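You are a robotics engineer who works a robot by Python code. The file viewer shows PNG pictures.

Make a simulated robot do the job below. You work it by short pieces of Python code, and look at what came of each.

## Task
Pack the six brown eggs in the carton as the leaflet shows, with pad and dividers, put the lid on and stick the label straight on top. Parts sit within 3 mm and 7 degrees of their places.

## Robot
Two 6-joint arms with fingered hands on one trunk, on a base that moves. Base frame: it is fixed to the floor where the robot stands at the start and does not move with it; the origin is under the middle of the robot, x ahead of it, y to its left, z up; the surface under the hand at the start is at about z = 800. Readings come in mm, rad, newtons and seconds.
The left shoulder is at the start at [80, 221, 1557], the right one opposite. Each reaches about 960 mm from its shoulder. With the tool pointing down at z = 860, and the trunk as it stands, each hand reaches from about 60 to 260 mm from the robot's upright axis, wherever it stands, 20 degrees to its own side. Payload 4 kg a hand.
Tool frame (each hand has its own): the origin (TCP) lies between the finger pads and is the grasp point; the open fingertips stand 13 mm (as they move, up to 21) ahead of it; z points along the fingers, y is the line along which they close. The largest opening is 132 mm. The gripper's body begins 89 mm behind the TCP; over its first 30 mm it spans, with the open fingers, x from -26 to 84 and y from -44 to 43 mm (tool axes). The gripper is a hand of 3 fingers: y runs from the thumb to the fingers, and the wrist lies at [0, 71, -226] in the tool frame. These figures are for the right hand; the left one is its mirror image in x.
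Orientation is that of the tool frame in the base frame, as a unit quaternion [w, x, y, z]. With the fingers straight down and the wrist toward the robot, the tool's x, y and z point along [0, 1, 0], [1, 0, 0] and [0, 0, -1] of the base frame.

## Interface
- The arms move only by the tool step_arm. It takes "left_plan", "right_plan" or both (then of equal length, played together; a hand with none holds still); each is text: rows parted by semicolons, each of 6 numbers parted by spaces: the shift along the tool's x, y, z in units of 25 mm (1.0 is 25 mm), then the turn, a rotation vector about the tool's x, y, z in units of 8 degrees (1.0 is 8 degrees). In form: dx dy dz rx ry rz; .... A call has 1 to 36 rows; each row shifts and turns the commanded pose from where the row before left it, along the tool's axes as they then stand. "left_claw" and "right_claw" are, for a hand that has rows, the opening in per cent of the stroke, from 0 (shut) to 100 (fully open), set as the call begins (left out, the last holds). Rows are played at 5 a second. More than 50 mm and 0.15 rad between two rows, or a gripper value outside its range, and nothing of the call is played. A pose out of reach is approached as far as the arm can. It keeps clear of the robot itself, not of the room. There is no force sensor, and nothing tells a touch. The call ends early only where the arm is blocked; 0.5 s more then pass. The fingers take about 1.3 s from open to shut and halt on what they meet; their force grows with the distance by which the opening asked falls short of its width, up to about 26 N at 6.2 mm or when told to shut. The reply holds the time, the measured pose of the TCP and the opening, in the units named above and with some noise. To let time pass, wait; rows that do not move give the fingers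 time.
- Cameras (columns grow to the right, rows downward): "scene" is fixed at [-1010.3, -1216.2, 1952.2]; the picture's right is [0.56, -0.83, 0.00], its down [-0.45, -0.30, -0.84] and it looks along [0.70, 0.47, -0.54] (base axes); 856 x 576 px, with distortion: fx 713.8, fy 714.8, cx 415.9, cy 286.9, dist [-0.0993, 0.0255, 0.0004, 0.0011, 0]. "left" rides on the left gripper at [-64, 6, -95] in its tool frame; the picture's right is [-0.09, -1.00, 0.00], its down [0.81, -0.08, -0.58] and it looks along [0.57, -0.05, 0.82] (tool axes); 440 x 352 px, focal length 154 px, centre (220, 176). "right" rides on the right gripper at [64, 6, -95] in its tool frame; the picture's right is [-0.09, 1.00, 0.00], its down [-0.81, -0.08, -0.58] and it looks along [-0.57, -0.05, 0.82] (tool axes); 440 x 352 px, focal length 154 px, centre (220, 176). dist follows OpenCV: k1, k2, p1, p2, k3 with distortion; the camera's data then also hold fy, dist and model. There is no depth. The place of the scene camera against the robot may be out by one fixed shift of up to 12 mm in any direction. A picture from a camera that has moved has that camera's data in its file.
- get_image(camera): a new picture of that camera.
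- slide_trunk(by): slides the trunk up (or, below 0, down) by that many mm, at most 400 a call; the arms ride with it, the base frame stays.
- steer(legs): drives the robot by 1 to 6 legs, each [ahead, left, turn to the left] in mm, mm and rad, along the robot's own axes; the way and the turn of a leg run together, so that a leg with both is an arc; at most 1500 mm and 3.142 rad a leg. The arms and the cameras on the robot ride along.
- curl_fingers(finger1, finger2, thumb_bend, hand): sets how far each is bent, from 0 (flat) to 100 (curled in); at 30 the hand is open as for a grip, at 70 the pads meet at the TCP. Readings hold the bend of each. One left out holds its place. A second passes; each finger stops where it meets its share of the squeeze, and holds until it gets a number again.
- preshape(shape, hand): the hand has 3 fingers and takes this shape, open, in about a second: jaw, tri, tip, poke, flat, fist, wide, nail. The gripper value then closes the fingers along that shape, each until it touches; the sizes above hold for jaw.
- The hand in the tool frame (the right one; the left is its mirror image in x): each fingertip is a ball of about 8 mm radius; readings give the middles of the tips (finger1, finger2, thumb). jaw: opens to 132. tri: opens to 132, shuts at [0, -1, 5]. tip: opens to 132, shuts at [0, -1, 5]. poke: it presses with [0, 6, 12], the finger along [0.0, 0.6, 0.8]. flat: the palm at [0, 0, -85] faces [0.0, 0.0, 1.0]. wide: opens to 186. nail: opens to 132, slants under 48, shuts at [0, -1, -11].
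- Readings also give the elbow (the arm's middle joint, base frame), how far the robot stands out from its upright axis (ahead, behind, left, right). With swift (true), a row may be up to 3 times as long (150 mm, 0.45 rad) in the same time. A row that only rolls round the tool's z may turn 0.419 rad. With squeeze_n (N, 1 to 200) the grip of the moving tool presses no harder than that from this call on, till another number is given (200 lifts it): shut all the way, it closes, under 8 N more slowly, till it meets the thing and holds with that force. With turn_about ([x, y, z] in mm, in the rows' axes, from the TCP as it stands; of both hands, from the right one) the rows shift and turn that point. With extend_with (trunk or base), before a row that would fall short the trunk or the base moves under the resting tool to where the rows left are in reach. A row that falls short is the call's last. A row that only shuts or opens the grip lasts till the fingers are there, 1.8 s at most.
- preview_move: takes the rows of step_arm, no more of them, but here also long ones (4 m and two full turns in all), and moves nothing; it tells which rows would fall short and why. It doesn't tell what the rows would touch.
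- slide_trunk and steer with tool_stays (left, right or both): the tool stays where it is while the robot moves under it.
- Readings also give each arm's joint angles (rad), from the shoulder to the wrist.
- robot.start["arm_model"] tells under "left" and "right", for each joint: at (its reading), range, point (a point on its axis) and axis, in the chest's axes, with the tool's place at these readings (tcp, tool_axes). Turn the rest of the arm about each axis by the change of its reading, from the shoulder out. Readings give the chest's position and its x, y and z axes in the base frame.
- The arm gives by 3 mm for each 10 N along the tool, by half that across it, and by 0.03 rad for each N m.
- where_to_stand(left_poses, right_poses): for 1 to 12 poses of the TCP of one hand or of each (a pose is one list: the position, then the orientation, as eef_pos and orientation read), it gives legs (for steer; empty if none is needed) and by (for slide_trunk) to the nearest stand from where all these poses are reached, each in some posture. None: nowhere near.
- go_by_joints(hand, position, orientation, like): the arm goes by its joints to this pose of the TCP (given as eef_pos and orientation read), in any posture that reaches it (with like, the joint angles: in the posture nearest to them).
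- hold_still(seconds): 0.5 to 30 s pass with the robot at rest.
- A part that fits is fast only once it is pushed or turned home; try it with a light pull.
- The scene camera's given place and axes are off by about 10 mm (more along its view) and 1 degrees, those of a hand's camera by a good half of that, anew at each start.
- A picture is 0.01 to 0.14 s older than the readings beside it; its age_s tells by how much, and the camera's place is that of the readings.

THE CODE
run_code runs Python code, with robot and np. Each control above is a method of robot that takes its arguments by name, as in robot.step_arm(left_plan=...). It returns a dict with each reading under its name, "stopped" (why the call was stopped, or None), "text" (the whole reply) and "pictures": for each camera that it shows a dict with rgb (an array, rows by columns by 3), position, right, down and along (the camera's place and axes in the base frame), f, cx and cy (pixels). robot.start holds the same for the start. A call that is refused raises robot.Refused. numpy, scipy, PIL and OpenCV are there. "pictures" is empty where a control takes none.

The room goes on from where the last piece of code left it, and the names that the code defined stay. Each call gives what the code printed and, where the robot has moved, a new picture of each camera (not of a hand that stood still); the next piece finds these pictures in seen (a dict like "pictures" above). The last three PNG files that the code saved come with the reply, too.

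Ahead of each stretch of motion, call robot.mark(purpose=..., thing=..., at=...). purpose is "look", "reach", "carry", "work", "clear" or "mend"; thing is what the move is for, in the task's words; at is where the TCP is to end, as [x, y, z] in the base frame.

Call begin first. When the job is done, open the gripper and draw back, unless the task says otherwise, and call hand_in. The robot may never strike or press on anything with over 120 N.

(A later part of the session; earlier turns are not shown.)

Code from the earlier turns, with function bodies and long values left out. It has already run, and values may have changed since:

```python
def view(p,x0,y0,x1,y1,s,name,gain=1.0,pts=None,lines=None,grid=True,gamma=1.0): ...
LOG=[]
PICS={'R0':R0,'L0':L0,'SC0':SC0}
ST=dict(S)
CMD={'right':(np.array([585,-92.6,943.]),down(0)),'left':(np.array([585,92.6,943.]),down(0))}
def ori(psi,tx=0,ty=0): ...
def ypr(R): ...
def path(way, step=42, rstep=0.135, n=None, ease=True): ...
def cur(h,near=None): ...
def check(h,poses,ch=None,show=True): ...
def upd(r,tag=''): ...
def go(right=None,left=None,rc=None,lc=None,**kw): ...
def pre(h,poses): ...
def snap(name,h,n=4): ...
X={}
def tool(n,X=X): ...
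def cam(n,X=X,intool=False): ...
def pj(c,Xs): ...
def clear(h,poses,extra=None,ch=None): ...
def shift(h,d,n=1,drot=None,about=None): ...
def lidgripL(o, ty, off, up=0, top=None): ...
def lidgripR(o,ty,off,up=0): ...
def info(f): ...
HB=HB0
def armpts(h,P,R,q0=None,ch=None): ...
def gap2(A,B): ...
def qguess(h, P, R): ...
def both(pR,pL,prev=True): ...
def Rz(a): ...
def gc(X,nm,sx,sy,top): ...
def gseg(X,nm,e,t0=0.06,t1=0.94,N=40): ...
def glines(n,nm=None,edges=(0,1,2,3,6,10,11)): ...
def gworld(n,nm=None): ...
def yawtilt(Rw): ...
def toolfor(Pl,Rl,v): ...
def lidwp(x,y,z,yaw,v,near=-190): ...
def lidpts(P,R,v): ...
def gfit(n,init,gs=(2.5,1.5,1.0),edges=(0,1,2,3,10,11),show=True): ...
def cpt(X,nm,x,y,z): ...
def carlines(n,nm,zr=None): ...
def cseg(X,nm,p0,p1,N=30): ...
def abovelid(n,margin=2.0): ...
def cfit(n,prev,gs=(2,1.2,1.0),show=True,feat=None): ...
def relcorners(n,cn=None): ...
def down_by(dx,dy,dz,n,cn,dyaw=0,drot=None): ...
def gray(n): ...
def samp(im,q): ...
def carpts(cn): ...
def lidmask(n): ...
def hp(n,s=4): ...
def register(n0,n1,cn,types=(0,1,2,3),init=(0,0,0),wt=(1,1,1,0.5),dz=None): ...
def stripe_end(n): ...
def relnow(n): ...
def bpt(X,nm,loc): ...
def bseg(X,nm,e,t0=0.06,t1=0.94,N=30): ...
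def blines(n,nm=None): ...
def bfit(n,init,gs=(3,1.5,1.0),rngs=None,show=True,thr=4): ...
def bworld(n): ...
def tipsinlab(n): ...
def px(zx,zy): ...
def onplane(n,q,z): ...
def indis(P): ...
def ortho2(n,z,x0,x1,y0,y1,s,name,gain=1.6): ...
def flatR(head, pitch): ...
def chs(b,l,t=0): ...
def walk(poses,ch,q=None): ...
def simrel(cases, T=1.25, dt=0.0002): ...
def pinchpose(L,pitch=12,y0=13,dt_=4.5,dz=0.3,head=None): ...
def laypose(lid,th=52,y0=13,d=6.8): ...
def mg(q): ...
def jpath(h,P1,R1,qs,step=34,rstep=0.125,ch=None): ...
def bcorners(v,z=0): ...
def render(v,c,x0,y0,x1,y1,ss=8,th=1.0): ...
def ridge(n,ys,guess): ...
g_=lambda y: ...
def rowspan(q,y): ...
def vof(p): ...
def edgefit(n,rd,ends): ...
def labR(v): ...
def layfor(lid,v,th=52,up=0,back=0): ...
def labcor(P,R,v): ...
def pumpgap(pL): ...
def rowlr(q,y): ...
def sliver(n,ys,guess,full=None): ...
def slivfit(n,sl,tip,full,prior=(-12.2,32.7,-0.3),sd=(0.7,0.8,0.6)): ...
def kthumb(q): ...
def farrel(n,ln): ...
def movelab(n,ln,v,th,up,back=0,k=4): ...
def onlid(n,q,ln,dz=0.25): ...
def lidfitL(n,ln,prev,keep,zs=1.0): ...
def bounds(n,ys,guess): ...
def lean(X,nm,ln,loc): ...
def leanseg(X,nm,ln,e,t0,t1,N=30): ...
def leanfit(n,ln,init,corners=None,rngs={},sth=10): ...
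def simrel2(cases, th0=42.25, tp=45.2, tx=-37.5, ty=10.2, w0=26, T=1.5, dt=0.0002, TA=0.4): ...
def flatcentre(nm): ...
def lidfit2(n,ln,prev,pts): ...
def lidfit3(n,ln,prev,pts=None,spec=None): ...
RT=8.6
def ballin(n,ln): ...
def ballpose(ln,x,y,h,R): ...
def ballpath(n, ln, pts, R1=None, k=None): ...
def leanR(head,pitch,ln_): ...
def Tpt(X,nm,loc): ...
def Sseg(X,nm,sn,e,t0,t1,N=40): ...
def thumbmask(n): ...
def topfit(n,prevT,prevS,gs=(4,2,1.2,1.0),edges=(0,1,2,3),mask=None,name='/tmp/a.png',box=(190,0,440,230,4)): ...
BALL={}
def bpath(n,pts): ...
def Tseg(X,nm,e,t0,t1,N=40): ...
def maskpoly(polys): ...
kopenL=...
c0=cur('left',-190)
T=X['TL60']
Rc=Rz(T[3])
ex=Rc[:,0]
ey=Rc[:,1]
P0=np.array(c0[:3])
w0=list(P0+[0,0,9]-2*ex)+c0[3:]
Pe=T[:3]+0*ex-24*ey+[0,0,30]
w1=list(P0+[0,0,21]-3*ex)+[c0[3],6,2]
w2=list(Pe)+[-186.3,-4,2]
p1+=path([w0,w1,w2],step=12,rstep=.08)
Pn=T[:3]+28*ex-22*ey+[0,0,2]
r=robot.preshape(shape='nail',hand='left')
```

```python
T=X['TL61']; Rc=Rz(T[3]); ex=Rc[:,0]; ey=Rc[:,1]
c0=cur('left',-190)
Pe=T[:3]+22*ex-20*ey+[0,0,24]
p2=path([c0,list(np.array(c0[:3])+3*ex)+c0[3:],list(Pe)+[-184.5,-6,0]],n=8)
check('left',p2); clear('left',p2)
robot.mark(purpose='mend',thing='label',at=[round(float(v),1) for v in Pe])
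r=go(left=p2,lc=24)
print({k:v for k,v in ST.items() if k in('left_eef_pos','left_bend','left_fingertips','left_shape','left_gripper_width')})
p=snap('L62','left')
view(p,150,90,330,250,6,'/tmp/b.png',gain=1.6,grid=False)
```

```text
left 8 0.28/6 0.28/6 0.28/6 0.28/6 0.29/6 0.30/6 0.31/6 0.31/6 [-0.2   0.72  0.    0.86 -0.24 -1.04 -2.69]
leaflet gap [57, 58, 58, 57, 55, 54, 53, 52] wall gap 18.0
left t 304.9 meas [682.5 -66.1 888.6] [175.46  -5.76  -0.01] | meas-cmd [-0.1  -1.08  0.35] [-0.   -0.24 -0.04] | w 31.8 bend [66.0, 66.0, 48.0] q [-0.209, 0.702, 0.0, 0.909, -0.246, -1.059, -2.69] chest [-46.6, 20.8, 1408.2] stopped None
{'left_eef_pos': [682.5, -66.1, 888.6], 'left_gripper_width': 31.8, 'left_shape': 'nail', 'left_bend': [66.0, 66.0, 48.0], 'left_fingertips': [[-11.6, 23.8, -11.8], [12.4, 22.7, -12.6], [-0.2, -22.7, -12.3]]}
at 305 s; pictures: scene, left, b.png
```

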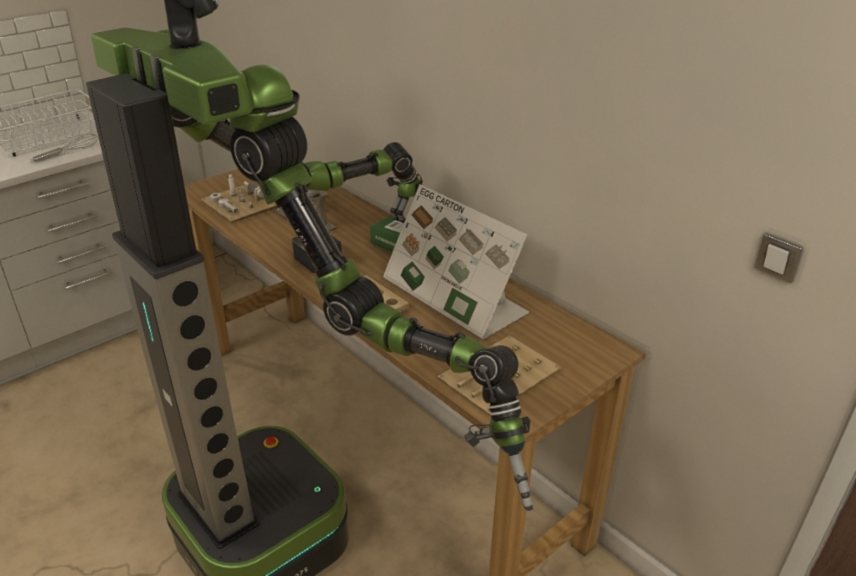

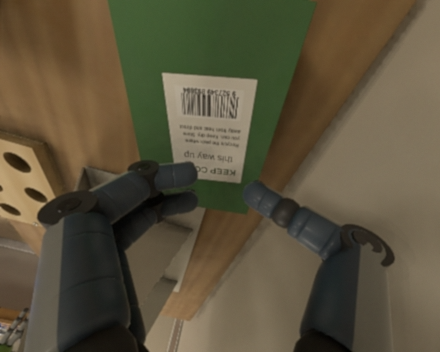

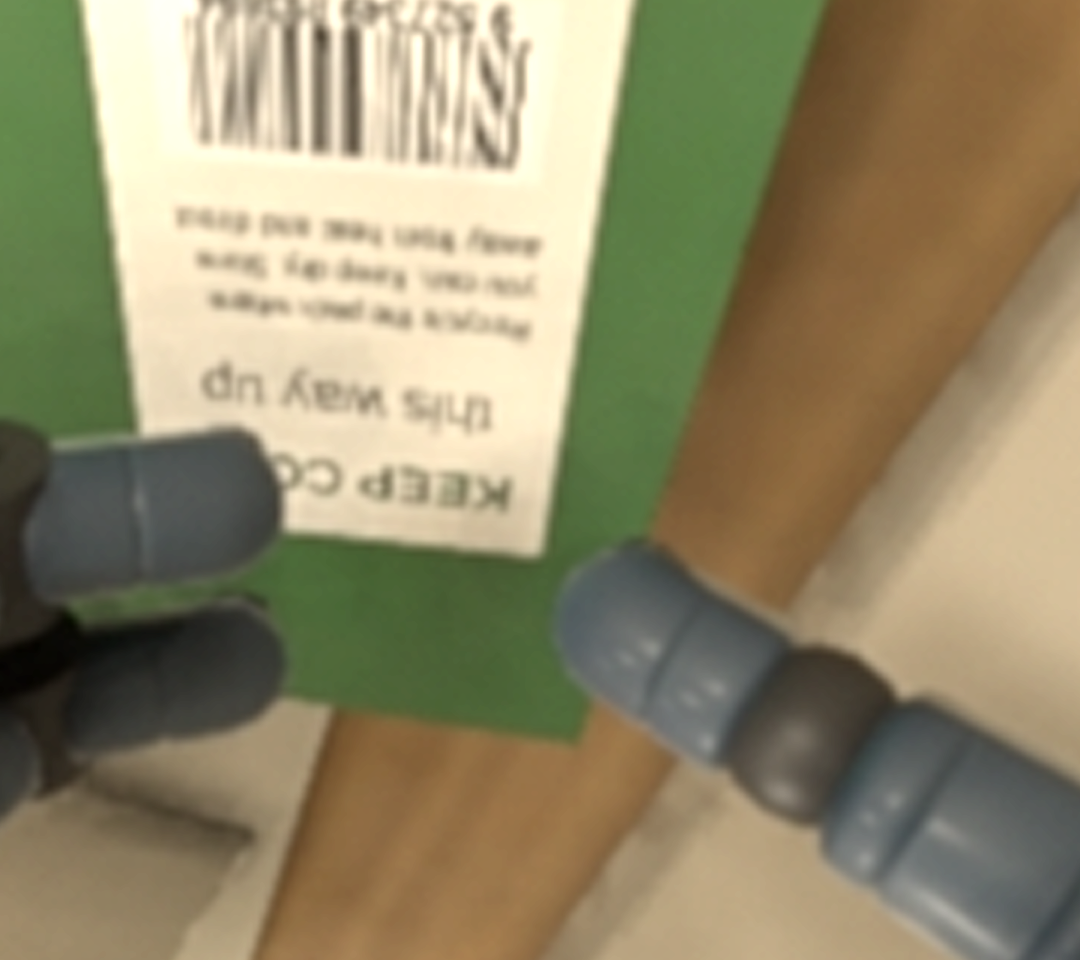

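```python
TB=np.array([0,-22.9,-12.3])
def knail(n):
    c=cam(n,X); P,R=tool(n,X); tp=PICS[n]['tips']
    pts=[]
    for t in tp:
        s=np.sign(t[1])
        for k in np.linspace(0,60,13): pts.append(t+np.array([0,s*k*0.75,-k*0.66]))
    uv=pj(c,P+np.array(pts)@R.T)
    return lambda q: (np.linalg.norm(np.atleast_2d(q)[:,None,:]-uv[None],axis=2).min(1)>19)
```

```text
at 305 s; pictures: none, as the robot has not moved
```

```python
kn=maskpoly([[(30,190),(95,182),(128,160),(196,155),(203,185),(203,212),(150,240),(150,352),(20,352)],[(238,178),(262,174),(345,220),(395,232),(395,352),(290,352),(315,262),(240,210)]])
topfit('L62',X['TL61'],X['SL61'],mask=kn,name=None)
T=X['TL62']; Rc=Rz(T[3]); ex=Rc[:,0]; ey=Rc[:,1]
P0,R0=CMD['left']; c0=cur('left',-190)
R1=ori(-183.0,-8,0)
b0=BALL['L62']+[0,0,RT]           # thumb centre in lid frame now
def posefor(b,R): return P0+R0@TB+Rc@(np.array(b,float)-b0)-R@TB
Pa=posefor((46.0,-20,15),R1); Pb=posefor((46.0,-20,7.0),R1)
p3=path([c0,list(Pa)+[-183,-8,0]],n=4)+[(Pa+(Pb-Pa)*k/4,R1) for k in range(1,5)]
print(b0,Pa,Pb); check('left',p3); clear('left',p3)
```

```text
rms 0.16 {}
TL62 [663.89 -42.85 864.77  -6.57   0.2    0.02] +- [0.13 0.34 0.11 0.13 0.14 0.22]
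SL62 [5.85 0.72 3.74] +- [0.13 0.32 0.19]
labs [30.34 40.42] +- [0.03 0.03]
thumb bottom [ 45.14 -19.69  25.2 ]
[ 45.14 -19.69  33.8 ] [683.04 -66.04 870.3 ] [683.04 -66.04 862.3 ]
left 8 0.32/6 0.33/6 0.35/6 0.35/6 0.36/6 0.36/6 0.36/6 0.36/6 [-0.2   0.78  0.    0.68 -0.26 -0.96 -2.64]
leaflet gap [51, 48, 46, 45, 44, 43, 43, 42] wall gap 16.0
at 305 s; pictures: none, as the robot has not moved
```

```python
robot.mark(purpose='mend',thing='label',at=[round(float(v),1) for v in Pb])
r=go(left=p3)
print({k:v for k,v in ST.items() if k in('left_eef_pos','left_bend','left_fingertips','left_shape','left_gripper_width')})
p=snap('L63','left')
TB=np.array(ST['left_fingertips'][2])
topfit('L63',X['TL62'],X['SL62'],mask=kn,box=(100,0,340,240,4))
P,R=tool('L63',X); T=X['TL63']; print(((P+p['tips']@R.T-T[:3])@Rz(T[3])).round(1))
view(p,210,140,310,230,10,'/tmp/b.png',gain=1.6,grid=False)
```

```text
left t 307.2 meas [685.7 -67.4 866.4] [176.92  -7.55  -0.04] | meas-cmd [ 2.66 -1.36  4.1 ] [ 0.02 -0.45 -0.09] | w 31.6 bend [65.0, 65.0, 48.0] q [-0.206, 0.761, 0.0, 0.738, -0.26, -0.984, -2.641] chest [-45.5, 23.2, 1408.1] stopped None
{'left_eef_pos': [685.7, -67.4, 866.4], 'left_gripper_width': 31.6, 'left_shape': 'nail', 'left_bend': [65.0, 65.0, 48.0], 'left_fingertips': [[-12.3, 24.6, -11.4], [11.9, 24.1, -11.2], [0.4, -23.6, -12.8]]}
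rms 0.17 {}
TL63 [663.82 -43.31 865.07  -6.48   0.19   0.08] +- [0.11 0.33 0.08 0.1  0.12 0.19]
SL63 [5.8  0.77 3.66] +- [0.12 0.32 0.16]
labs [30.33 40.42] +- [0.03 0.03]
thumb bottom [ 48.85 -19.97   2.27]
[[  0.2 -10.2  15.6]
 [  2.1 -34.3  15.3]
 [ 48.9 -20.   10.7]]
at 307 s; pictures: scene, left, a.png, b.png
```

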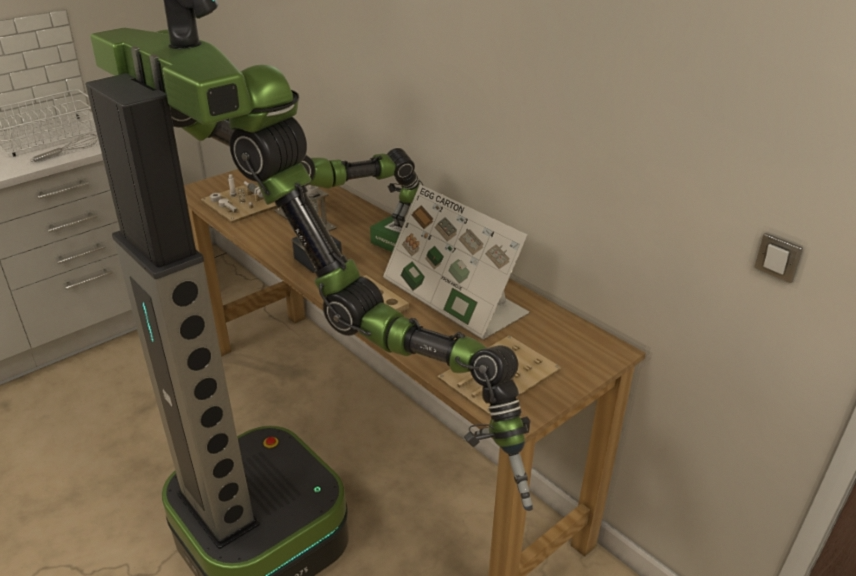

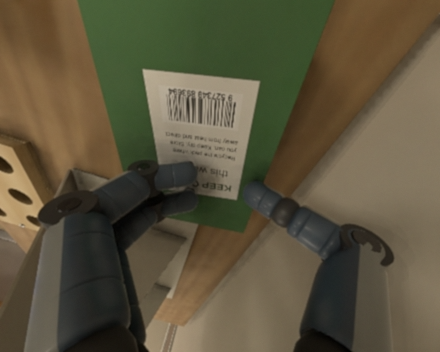

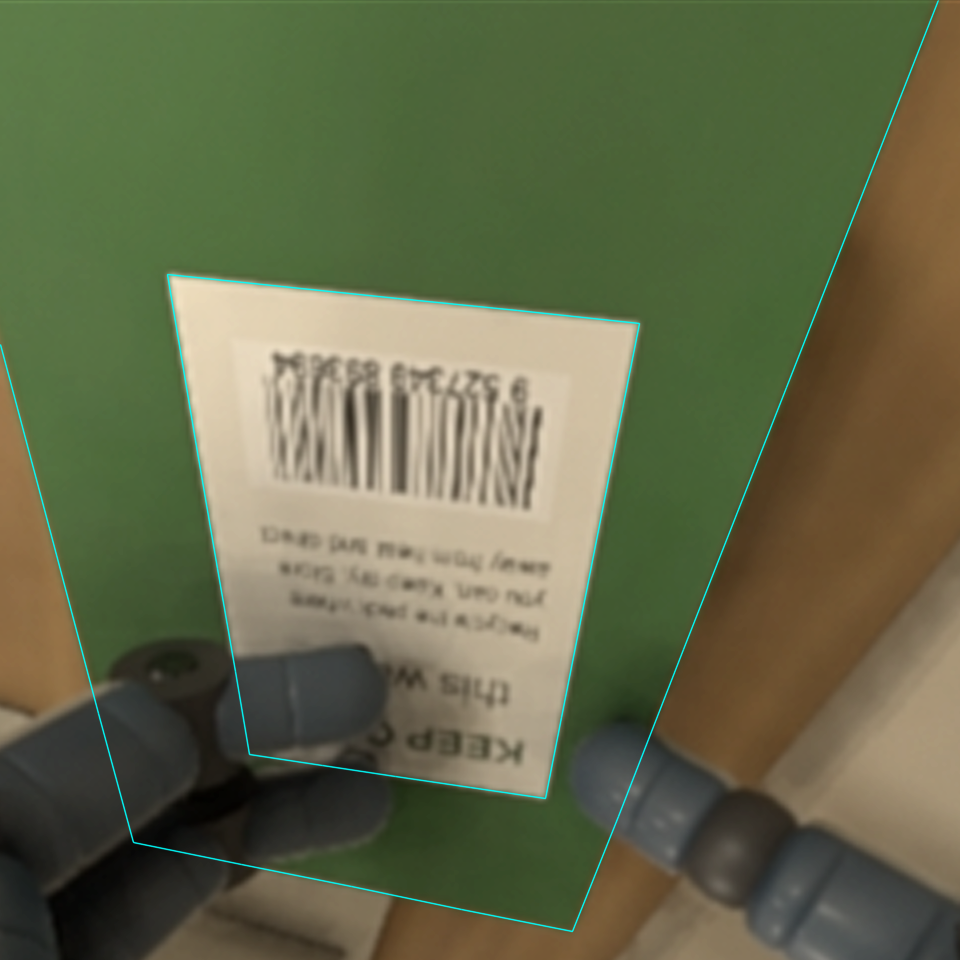

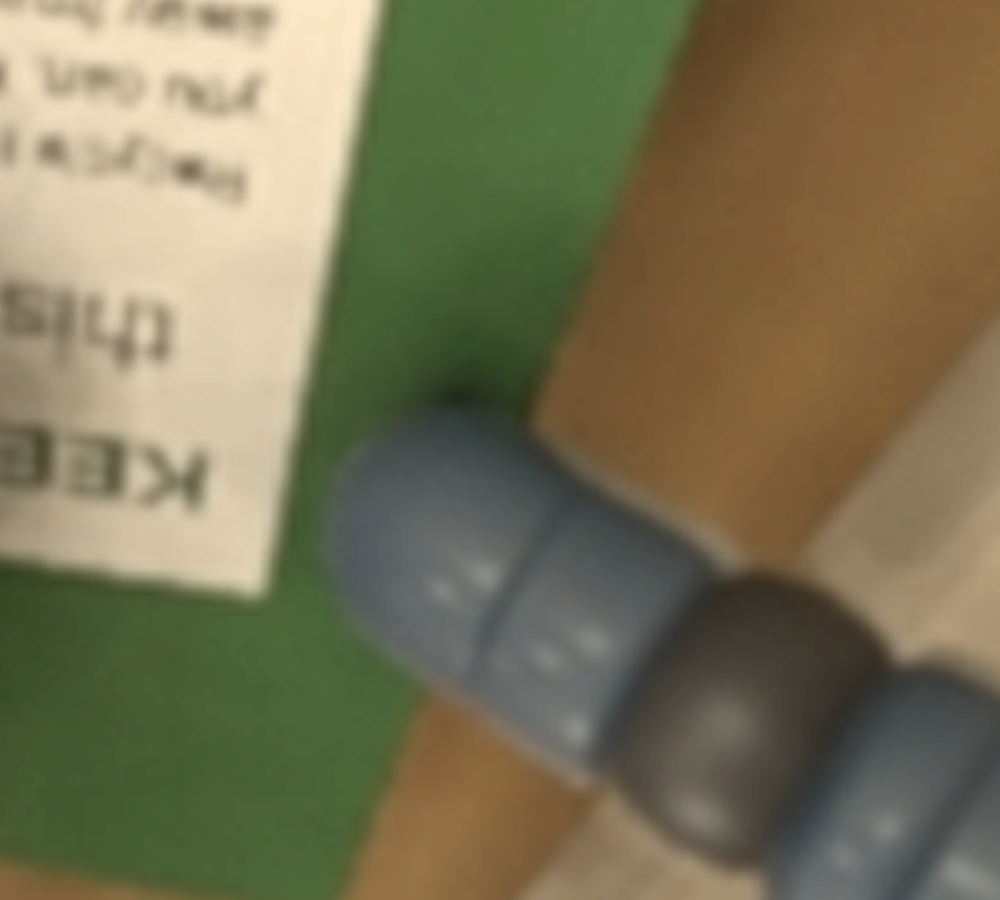

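```python
d=-14*ex+np.array([0,0,-1.0])
robot.mark(purpose='mend',thing='label',at=[round(float(v),1) for v in CMD['left'][0]+d])
r=go(left=shift('left',d,7))
print({k:v for k,v in ST.items() if k in('left_eef_pos','left_bend','left_fingertips','left_shape','left_gripper_width')})
p=snap('L64','left')
TB=np.array(ST['left_fingertips'][2])
topfit('L64',X['TL63'],X['SL63'],gs=(8,4,2,1.2,1.0),mask=kn,box=(100,0,340,240,4))
P,R=tool('L64',X); T=X['TL64']; print(((P+p['tips']@R.T-T[:3])@Rz(T[3])).round(1))
view(p,210,140,310,230,10,'/tmp/b.png',gain=1.6,grid=False)
```

```text
left t 309.0 meas [673.4 -66.1 866.5] [176.83  -7.22   0.12] | meas-cmd [ 4.27 -1.66  5.2 ] [-0.16 -0.78 -0.16] | w 31.2 bend [65.0, 65.0, 48.0] q [-0.215, 0.698, 0.0, 0.857, -0.257, -1.035, -2.646] chest [-45.2, 22.9, 1408.1] stopped None
{'left_eef_pos': [673.4, -66.1, 866.5], 'left_gripper_width': 31.2, 'left_shape': 'nail', 'left_bend': [65.0, 65.0, 48.0], 'left_fingertips': [[-12.3, 24.6, -11.4], [11.9, 24.1, -11.2], [-0.3, -24.9, -11.2]]}
rms 0.17 {}
TL64 [662.38 -42.3  864.27  -6.54   0.19   0.07] +- [0.13 0.33 0.08 0.11 0.11 0.21]
SL64 [5.85 0.77 3.57] +- [0.12 0.31 0.17]
labs [30.33 40.42] +- [0.03 0.03]
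thumb bottom [ 39.17 -20.66   2.21]
[[-10.5 -11.6  17.1]
 [ -8.6 -35.7  16.9]
 [ 39.2 -20.7  10.7]]
at 309 s; pictures: scene, left, a.png, b.png
```

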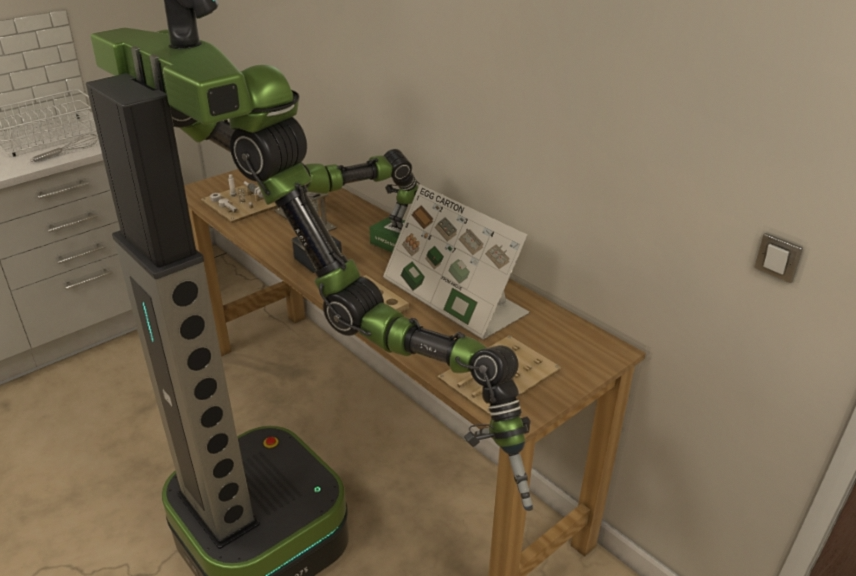

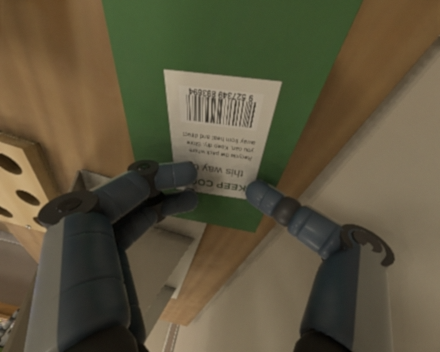

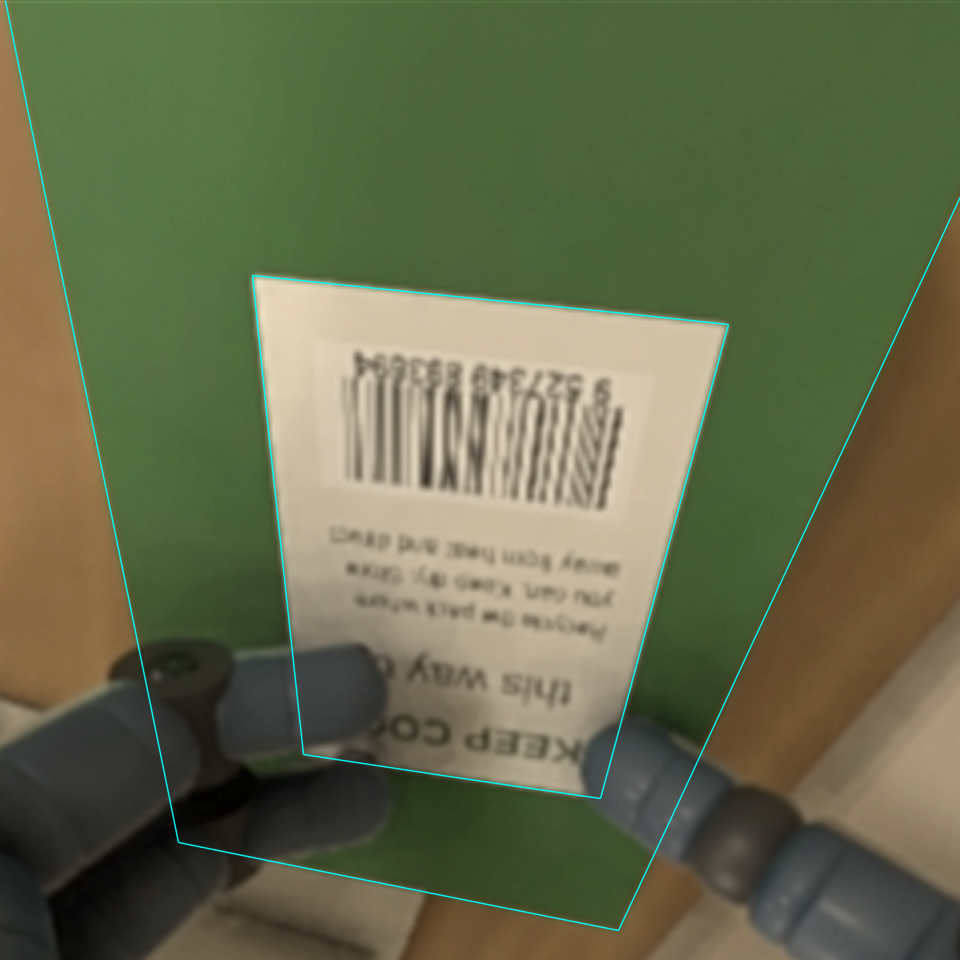

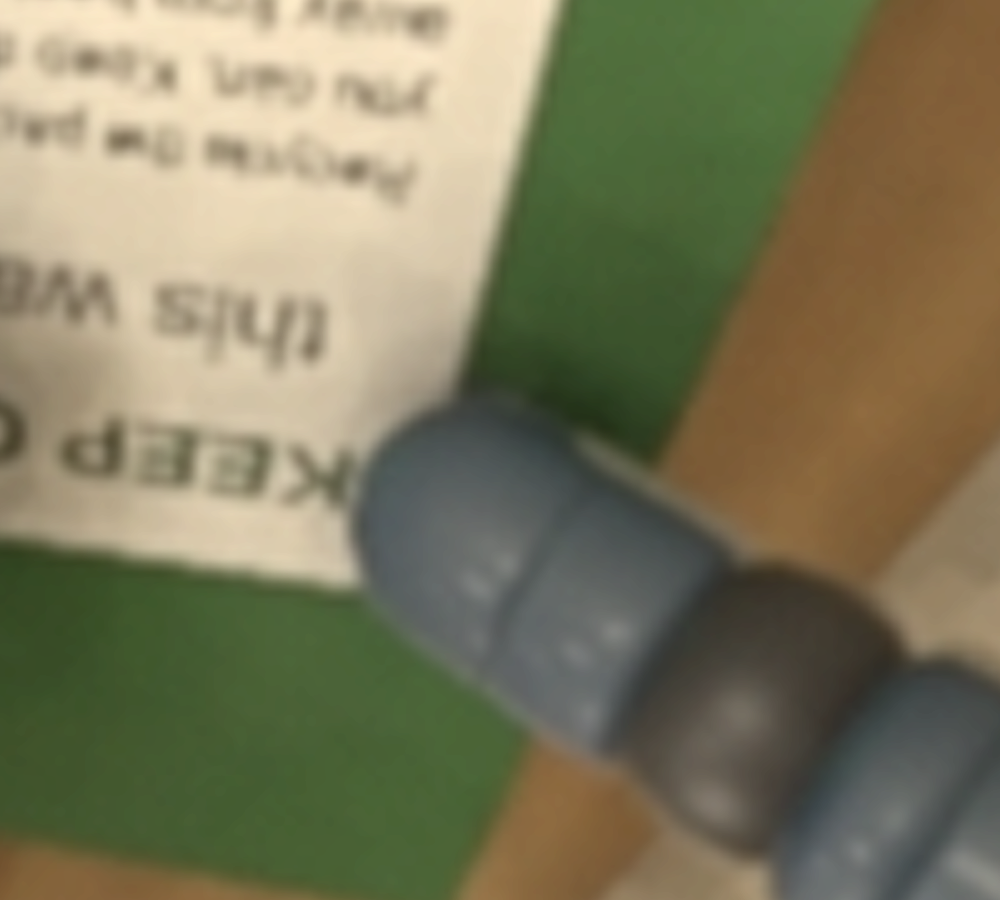

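```python
d=-7*ex+np.array([0,0,-2.5])
P0,R0=CMD['left']
p4=[(P0+[0,0,-1.5],R0),(P0+[0,0,-2.5]-1*ex,R0)]+[(P0+[0,0,-2.5]-k*ex,R0) for k in(2.5,4,5.5,7)]
robot.mark(purpose='mend',thing='label',at=[round(float(v),1) for v in P0+d])
r=go(left=p4)
print({k:v for k,v in ST.items() if k in('left_eef_pos','left_bend','left_fingertips','left_shape','left_gripper_width')})
p=snap('L65','left')
TB=np.array(ST['left_fingertips'][2])
topfit('L65',X['TL64'],X['SL64'],gs=(8,4,2,1.2,1.0),mask=kn,box=(100,0,340,240,4))
P,R=tool('L65',X); T=X['TL65']; print(((P+p['tips']@R.T-T[:3])@Rz(T[3])).round(1))
view(p,210,140,310,230,10,'/tmp/b.png',gain=1.6,grid=False)
```

```text
left t 310.5 meas [667.2 -65.8 865.4] [176.98  -6.97   0.18] | meas-cmd [ 5.02 -2.16  6.6 ] [-0.24 -1.02  0.01] | w 32.3 bend [65.0, 65.0, 48.0] q [-0.218, 0.668, 0.0, 0.904, -0.258, -1.047, -2.648] chest [-45.3, 23.1, 1408.1] stopped None
{'left_eef_pos': [667.2, -65.8, 865.4], 'left_gripper_width': 32.3, 'left_shape': 'nail', 'left_bend': [65.0, 65.0, 48.0], 'left_fingertips': [[-12.3, 24.6, -11.4], [11.9, 24.1, -11.2], [-0.4, -25.1, -12.1]]}
rms 0.82 {'TL65_S3@L65': 4.1}
TL65 [655.89 -40.85 864.21  -6.82   0.22   0.06] +- [0.13 0.33 0.09 0.11 0.11 0.21]
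SL65 [19.38  1.54  3.55] +- [0.16 0.31 0.21]
labs [30.34 40.42] +- [0.03 0.03]
thumb bottom [ 39.45 -20.59   2.12]
[[-10.6 -12.   15.8]
 [ -8.6 -36.1  15.6]
 [ 39.5 -20.6  10.6]]
at 311 s; pictures: scene, left, a.png, b.png
```

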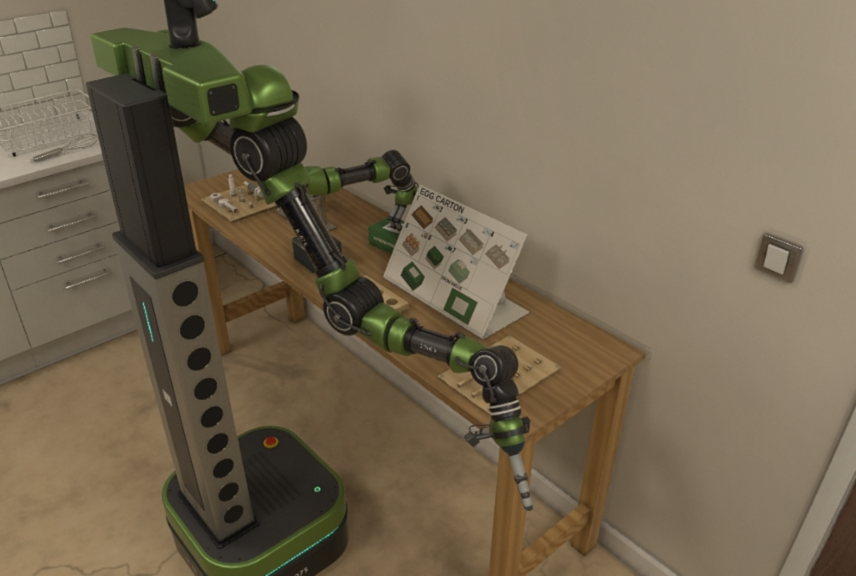

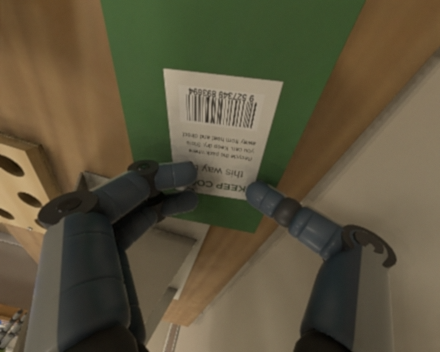

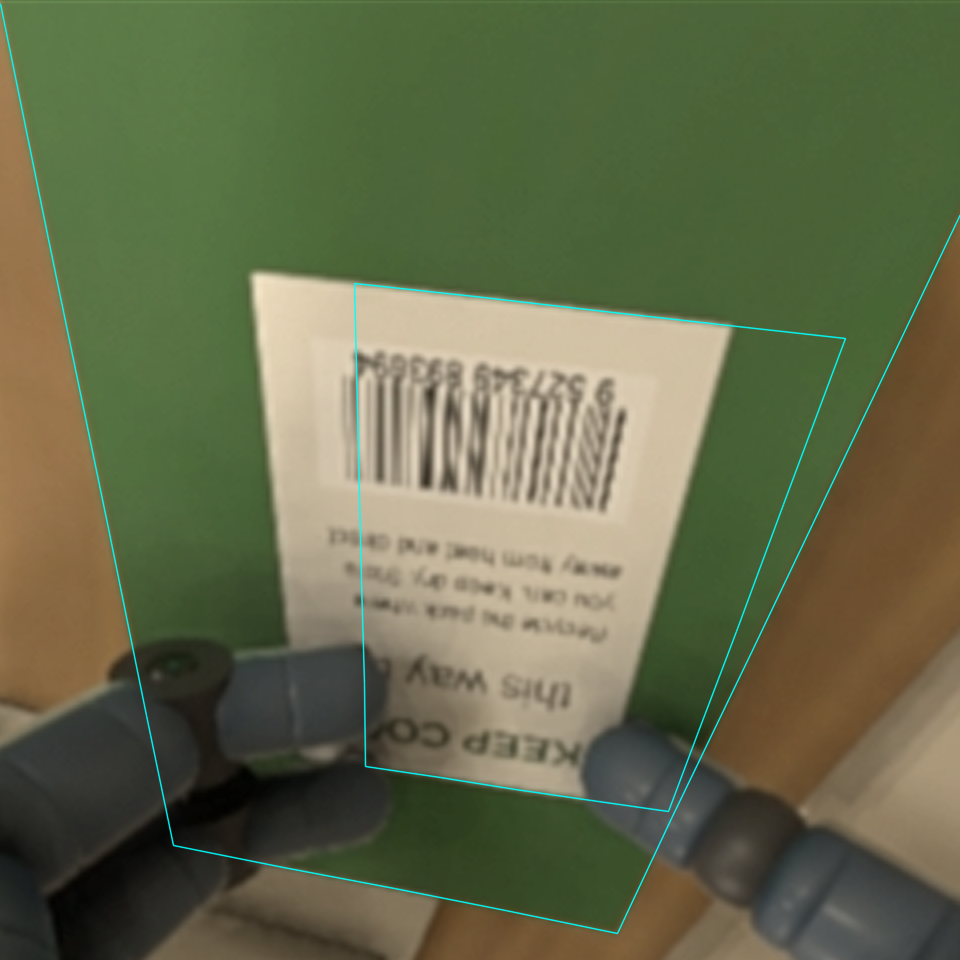

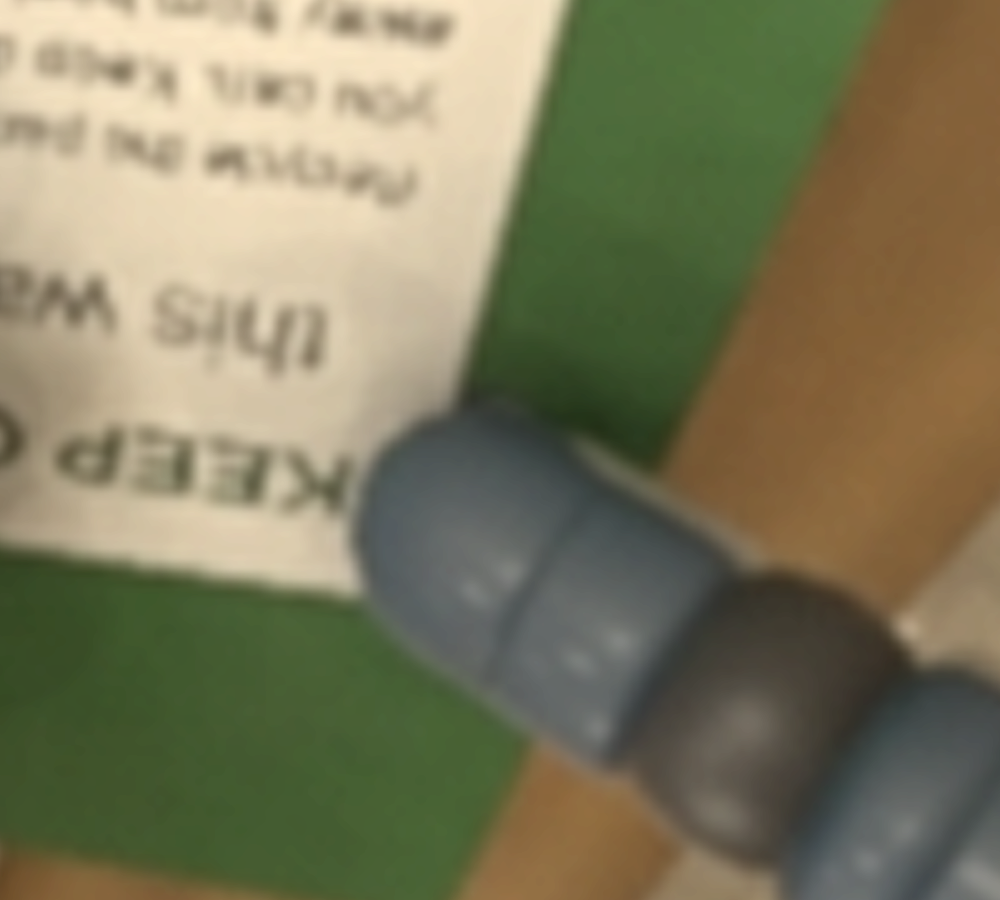

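```python
topfit('L65',X['TL65'],X['SL64'],gs=(2,1.2,1.0),mask=kn,name=None)
P0,R0=CMD['left']; c0=cur('left',-190); tb=P0+R0@TB
p5=[]
for k,(dz,dx,tx) in enumerate([(2.5,0,-8.7),(5,0,-9.4),(7,0.5,-10),(7,2,-10),(7,3.5,-10),(7,5,-10),(7,6.5,-10)]):
    R=ori(c0[3],tx,0); p5.append((tb+[0,0,-dz]-dx*ex-R@TB,R))
clear('left',p5); check('left',p5)
robot.mark(purpose='mend',thing='label',at=[round(float(v),1) for v in p5[-1][0]])
r=go(left=p5)
print({k:v for k,v in ST.items() if k in('left_eef_pos','left_bend','left_fingertips','left_shape','left_gripper_width')})
p=snap('L66','left')
TB=np.array(ST['left_fingertips'][2])
T0=X['TL65'].copy(); T0[:3]-=2*ex
topfit('L66',T0,X['SL64'],gs=(5,3,2,1.2,1.0),mask=kn,box=(100,0,340,240,4))
P,R=tool('L66',X); T=X['TL66']; print(((P+p['tips']@R.T-T[:3])@Rz(T[3])).round(1))
view(p,210,140,310,230,10,'/tmp/b.png',gain=1.6,grid=False)
```

```text
rms 0.16 {}
TL65 [655.88 -40.85 864.18  -6.83   0.2    0.06] +- [0.13 0.32 0.08 0.11 0.11 0.21]
SL65 [5.84 0.7  3.54] +- [0.12 0.31 0.17]
labs [30.33 40.42] +- [0.03 0.03]
thumb bottom [ 39.47 -20.59   2.14]
leaflet gap [39, 39, 38, 38, 38, 38, 38] wall gap 37.0
left 7 0.36/6 0.36/6 0.36/6 0.36/6 0.36/6 0.36/6 0.36/6 [-0.22  0.69  0.    0.81 -0.24 -1.04 -2.65]
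left t 312.2 meas [664.4 -64.4 867.1] [176.73  -7.78   0.22] | meas-cmd [ 8.96 -1.52 14.37] [-0.34 -2.2  -0.23] | w 32.9 bend [65.0, 65.0, 48.0] q [-0.216, 0.679, 0.0, 0.887, -0.246, -1.056, -2.655] chest [-47.7, 22.4, 1407.4] stopped None
{'left_eef_pos': [664.4, -64.4, 867.1], 'left_gripper_width': 32.9, 'left_shape': 'nail', 'left_bend': [65.0, 65.0, 48.0], 'left_fingertips': [[-12.3, 24.6, -11.4], [11.9, 24.1, -11.2], [-0.2, -25.4, -12.1]]}
rms 0.16 {}
TL66 [655.62 -40.89 864.34  -6.94   0.19   0.02] +- [0.13 0.33 0.08 0.11 0.11 0.21]
SL66 [5.84 0.74 3.43] +- [0.12 0.31 0.17]
labs [30.33 40.42] +- [0.03 0.03]
thumb bottom [ 38.86 -20.78   2.74]
[[-11.4 -12.   17.3]
 [ -9.4 -36.1  17.2]
 [ 38.9 -20.8  11.2]]
at 312 s; pictures: scene, a.png, b.png
```

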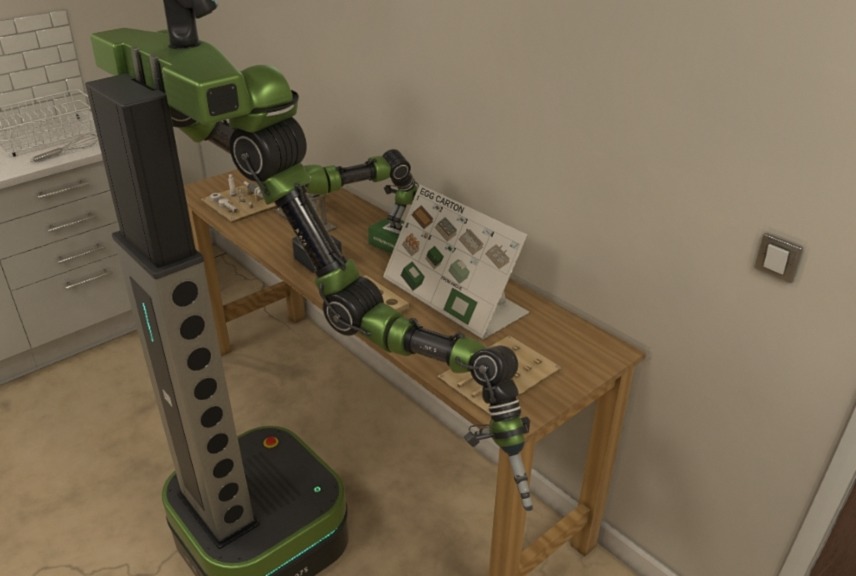

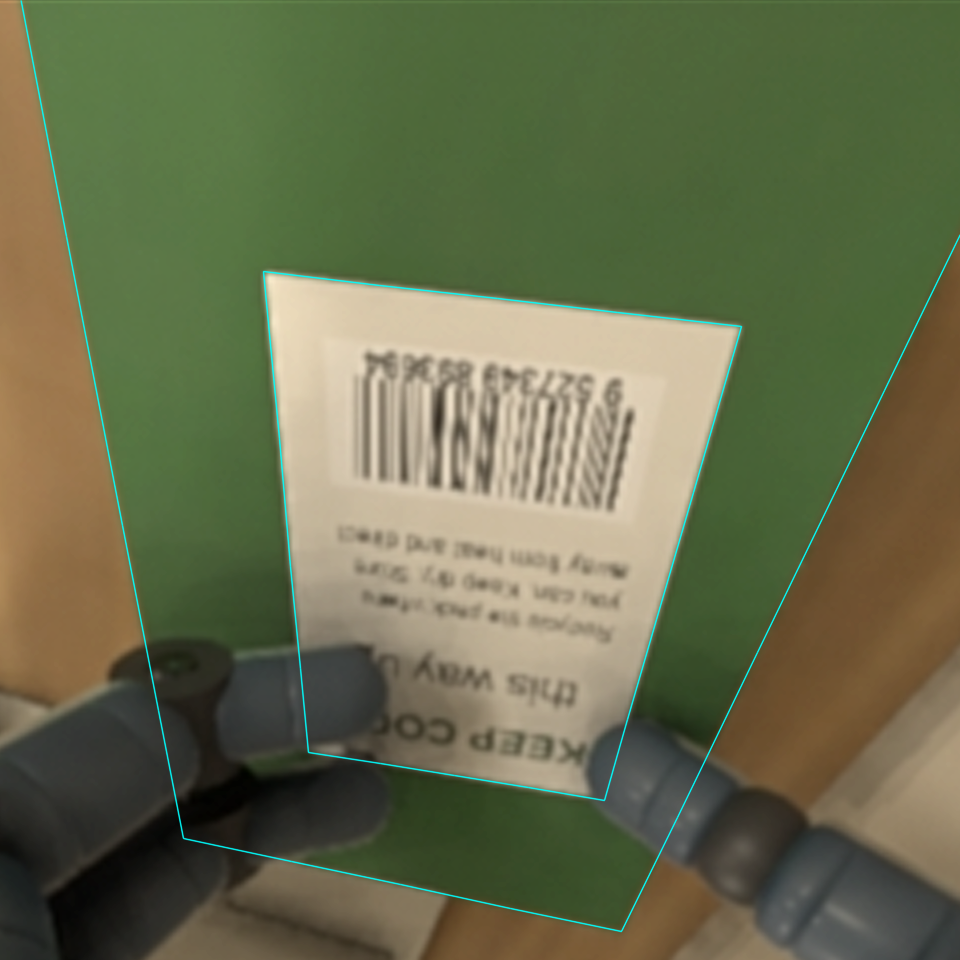

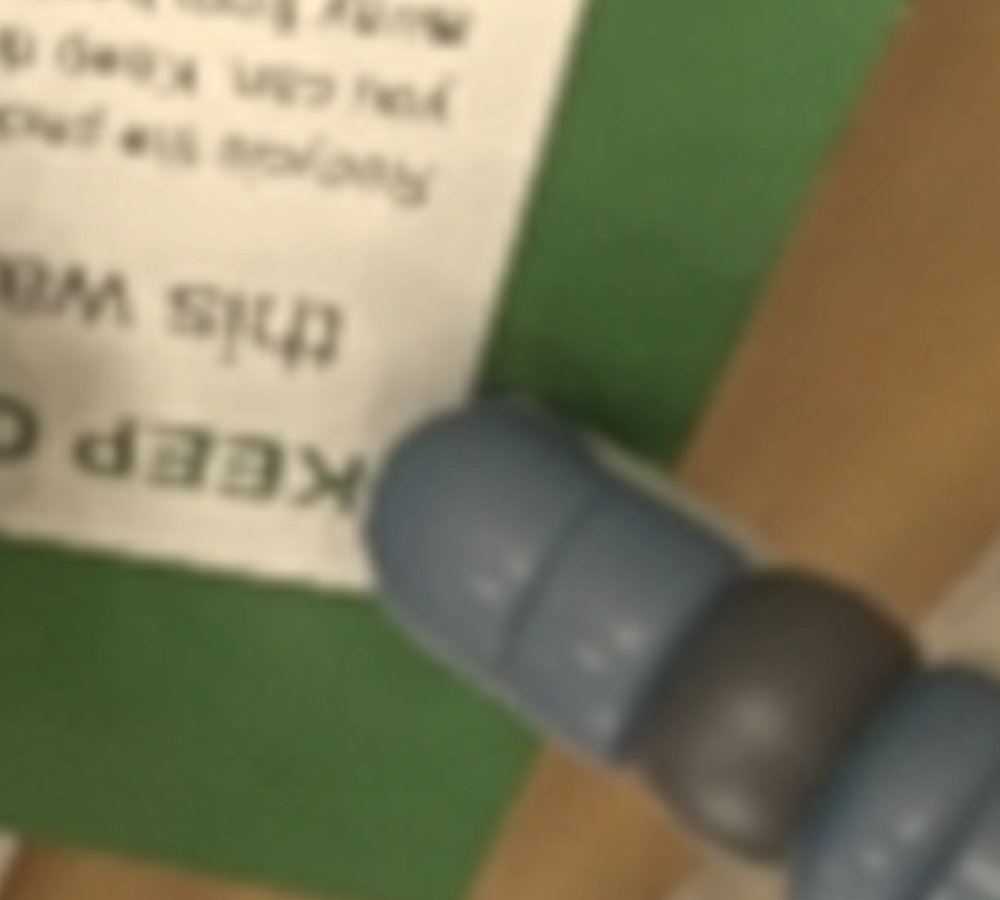

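```python
P0,R0=CMD['left']; c0=cur('left',-190)
p6=[(P0+dx*ex+[0,0,dz],R0) for dx,dz in[(4.5,4),(8,9),(10,15),(11,27),(9,48)]]
w0=list(p6[-1][0])+c0[3:]
Pend=np.array([585,10,975.])
p7=path([w0,[655,-58,935,-181,-7,3],list(Pend)+[-172,0,8]],step=30)
check('left',p6+p7); clear('left',p6+p7); pre('left',p6+p7); print(len(p7), p6[-1][0])
```

```text
left 12 0.35/6 0.35/6 0.34/6 0.33/6 0.31/6 0.32/6 0.33/6 0.36/6 0.38/6 0.39/6 0.41/6 0.41/6 [-0.15  0.31  0.    1.77 -0.25 -1.42 -2.59]
leaflet gap [39, 41, 43, 49, 59, 63, 70, 77, 92, 110, 128, 133] wall gap 32.0
every row is in reach
left fingertips at the last pose, as now bent (base frame): [[559.0, 20.0, 984.0], [562.0, -4.0, 987.0], [610.0, 15.0, 987.0]]
7 [664.38 -63.91 900.73]
at 312 s; pictures: scene
```

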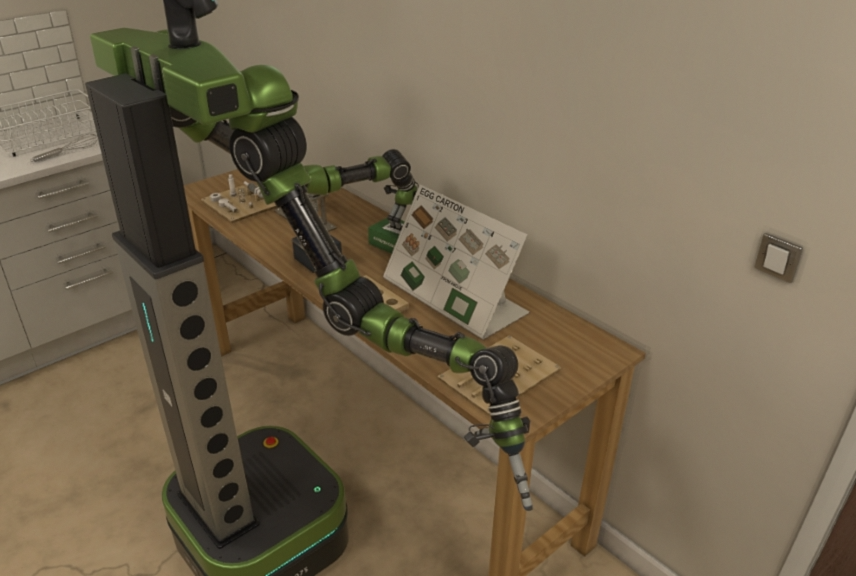

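```python
robot.mark(purpose='clear',thing='label',at=[585.0,10.0,975.0])
r=go(left=p6)
if not r['stopped']:
    snap('L67','left')
    r=go(left=p7,lc=100)
    p=snap('L68','left')
    TB=np.array([0,-24,-12.3])
    topfit('L67',X['TL66'],X['SL66'],gs=(5,3,2,1.2,1.0),mask=kn,name=None)
    view(p,0,0,440,352,3,'/tmp/b.png',gain=1.3,grid=False)
    s=snap('SC15','scene') if False else None
```

```text
left t 313.7 meas [663.5 -63.6 899.6] [176.74  -9.82   0.04] | meas-cmd [-0.88  0.31 -1.13] [-0.04 -0.18 -0.25] | w 32.0 bend [65.0, 65.0, 48.0] q [-0.211, 0.686, 0.0, 0.979, -0.22, -1.183, -2.691] chest [-46.2, 21.6, 1406.2] stopped None
left t 315.7 meas [584.4   9.6 973.9] [-171.96   -0.08    8.12] | meas-cmd [-0.6 -0.4 -1.1] [-0.14  0.07  0.04] | w 131.0 bend [30.0, 30.0, 30.0] q [-0.152, 0.297, 0.0, 1.801, -0.25, -1.428, -2.588] chest [-46.4, 21.8, 1406.2] stopped None
rms 0.15 {}
TL67 [656.56 -40.66 863.52  -6.96   0.24   0.05] +- [0.13 0.12 0.11 0.12 0.13 0.22]
SL67 [5.12 0.93 3.2 ] +- [0.13 0.13 0.19]
labs [30.34 40.42] +- [0.03 0.03]
thumb bottom [ 35.1  -19.41  35.77]
at 316 s; pictures: scene, left, b.png
```

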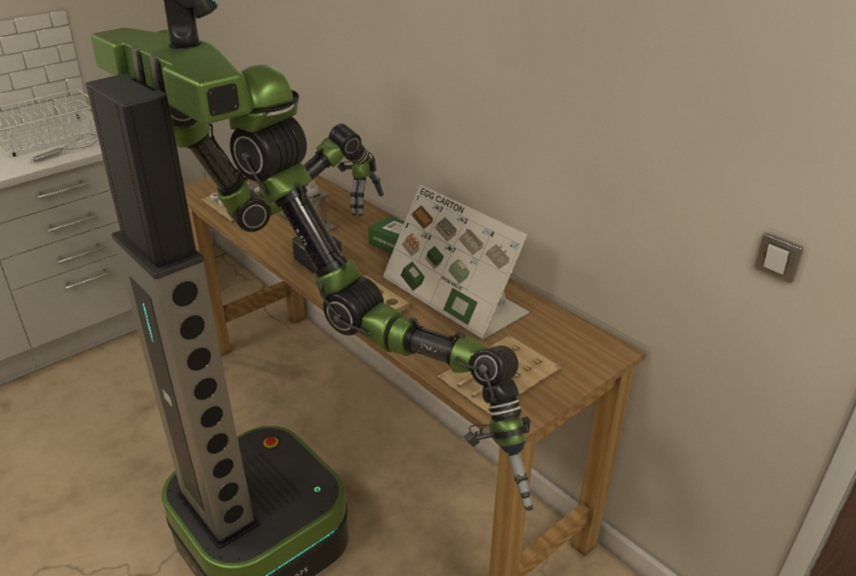

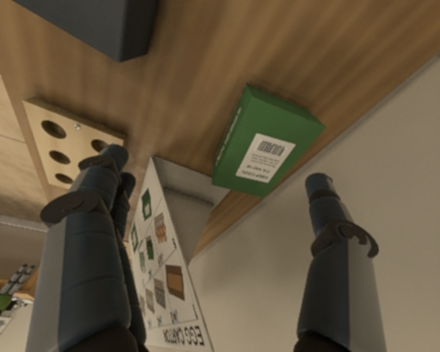

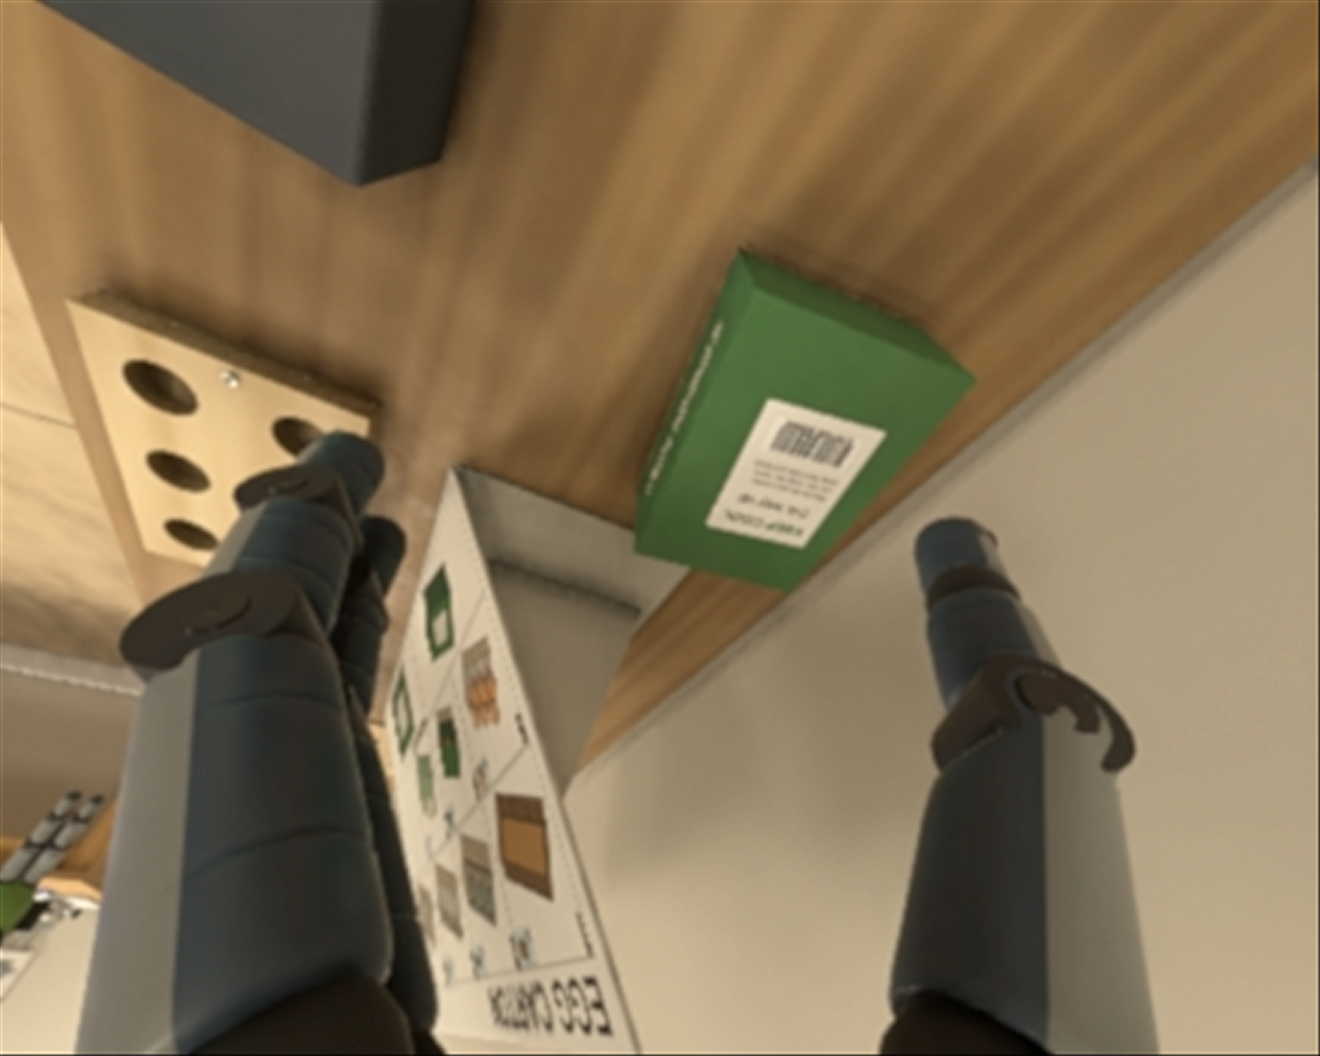

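```python
topfit('L67',X['TL67'],X['SL67'],gs=(2,1.2,1.0),mask=kn,name='/tmp/a.png',box=(130,40,330,250,5))
topfit('L68',X['TL67'],X['SL67'],gs=(2,1.2,1.0),mask=kopenL,name='/tmp/b.png',box=(200,70,340,210,7))
```

```text
rms 0.15 {}
TL67 [656.56 -40.66 863.52  -6.96   0.24   0.05] +- [0.13 0.12 0.11 0.12 0.13 0.22]
SL67 [5.12 0.93 3.2 ] +- [0.13 0.13 0.19]
labs [30.34 40.42] +- [0.03 0.03]
thumb bottom [ 35.09 -19.41  35.77]
rms 1.11 {'TL68_L1@L68': 6.7}
TL68 [655.42 -41.29 863.39  -6.54   0.13  -0.15] +- [0.24 0.21 0.42 0.18 0.19 0.19]
SL68 [5.38 0.94 2.85] +- [0.22 0.21 0.33]
labs [30.35 40.43] +- [0.03 0.03]
thumb bottom [-53.87  50.88 114.68]
at 316 s; pictures: a.png, b.png
```

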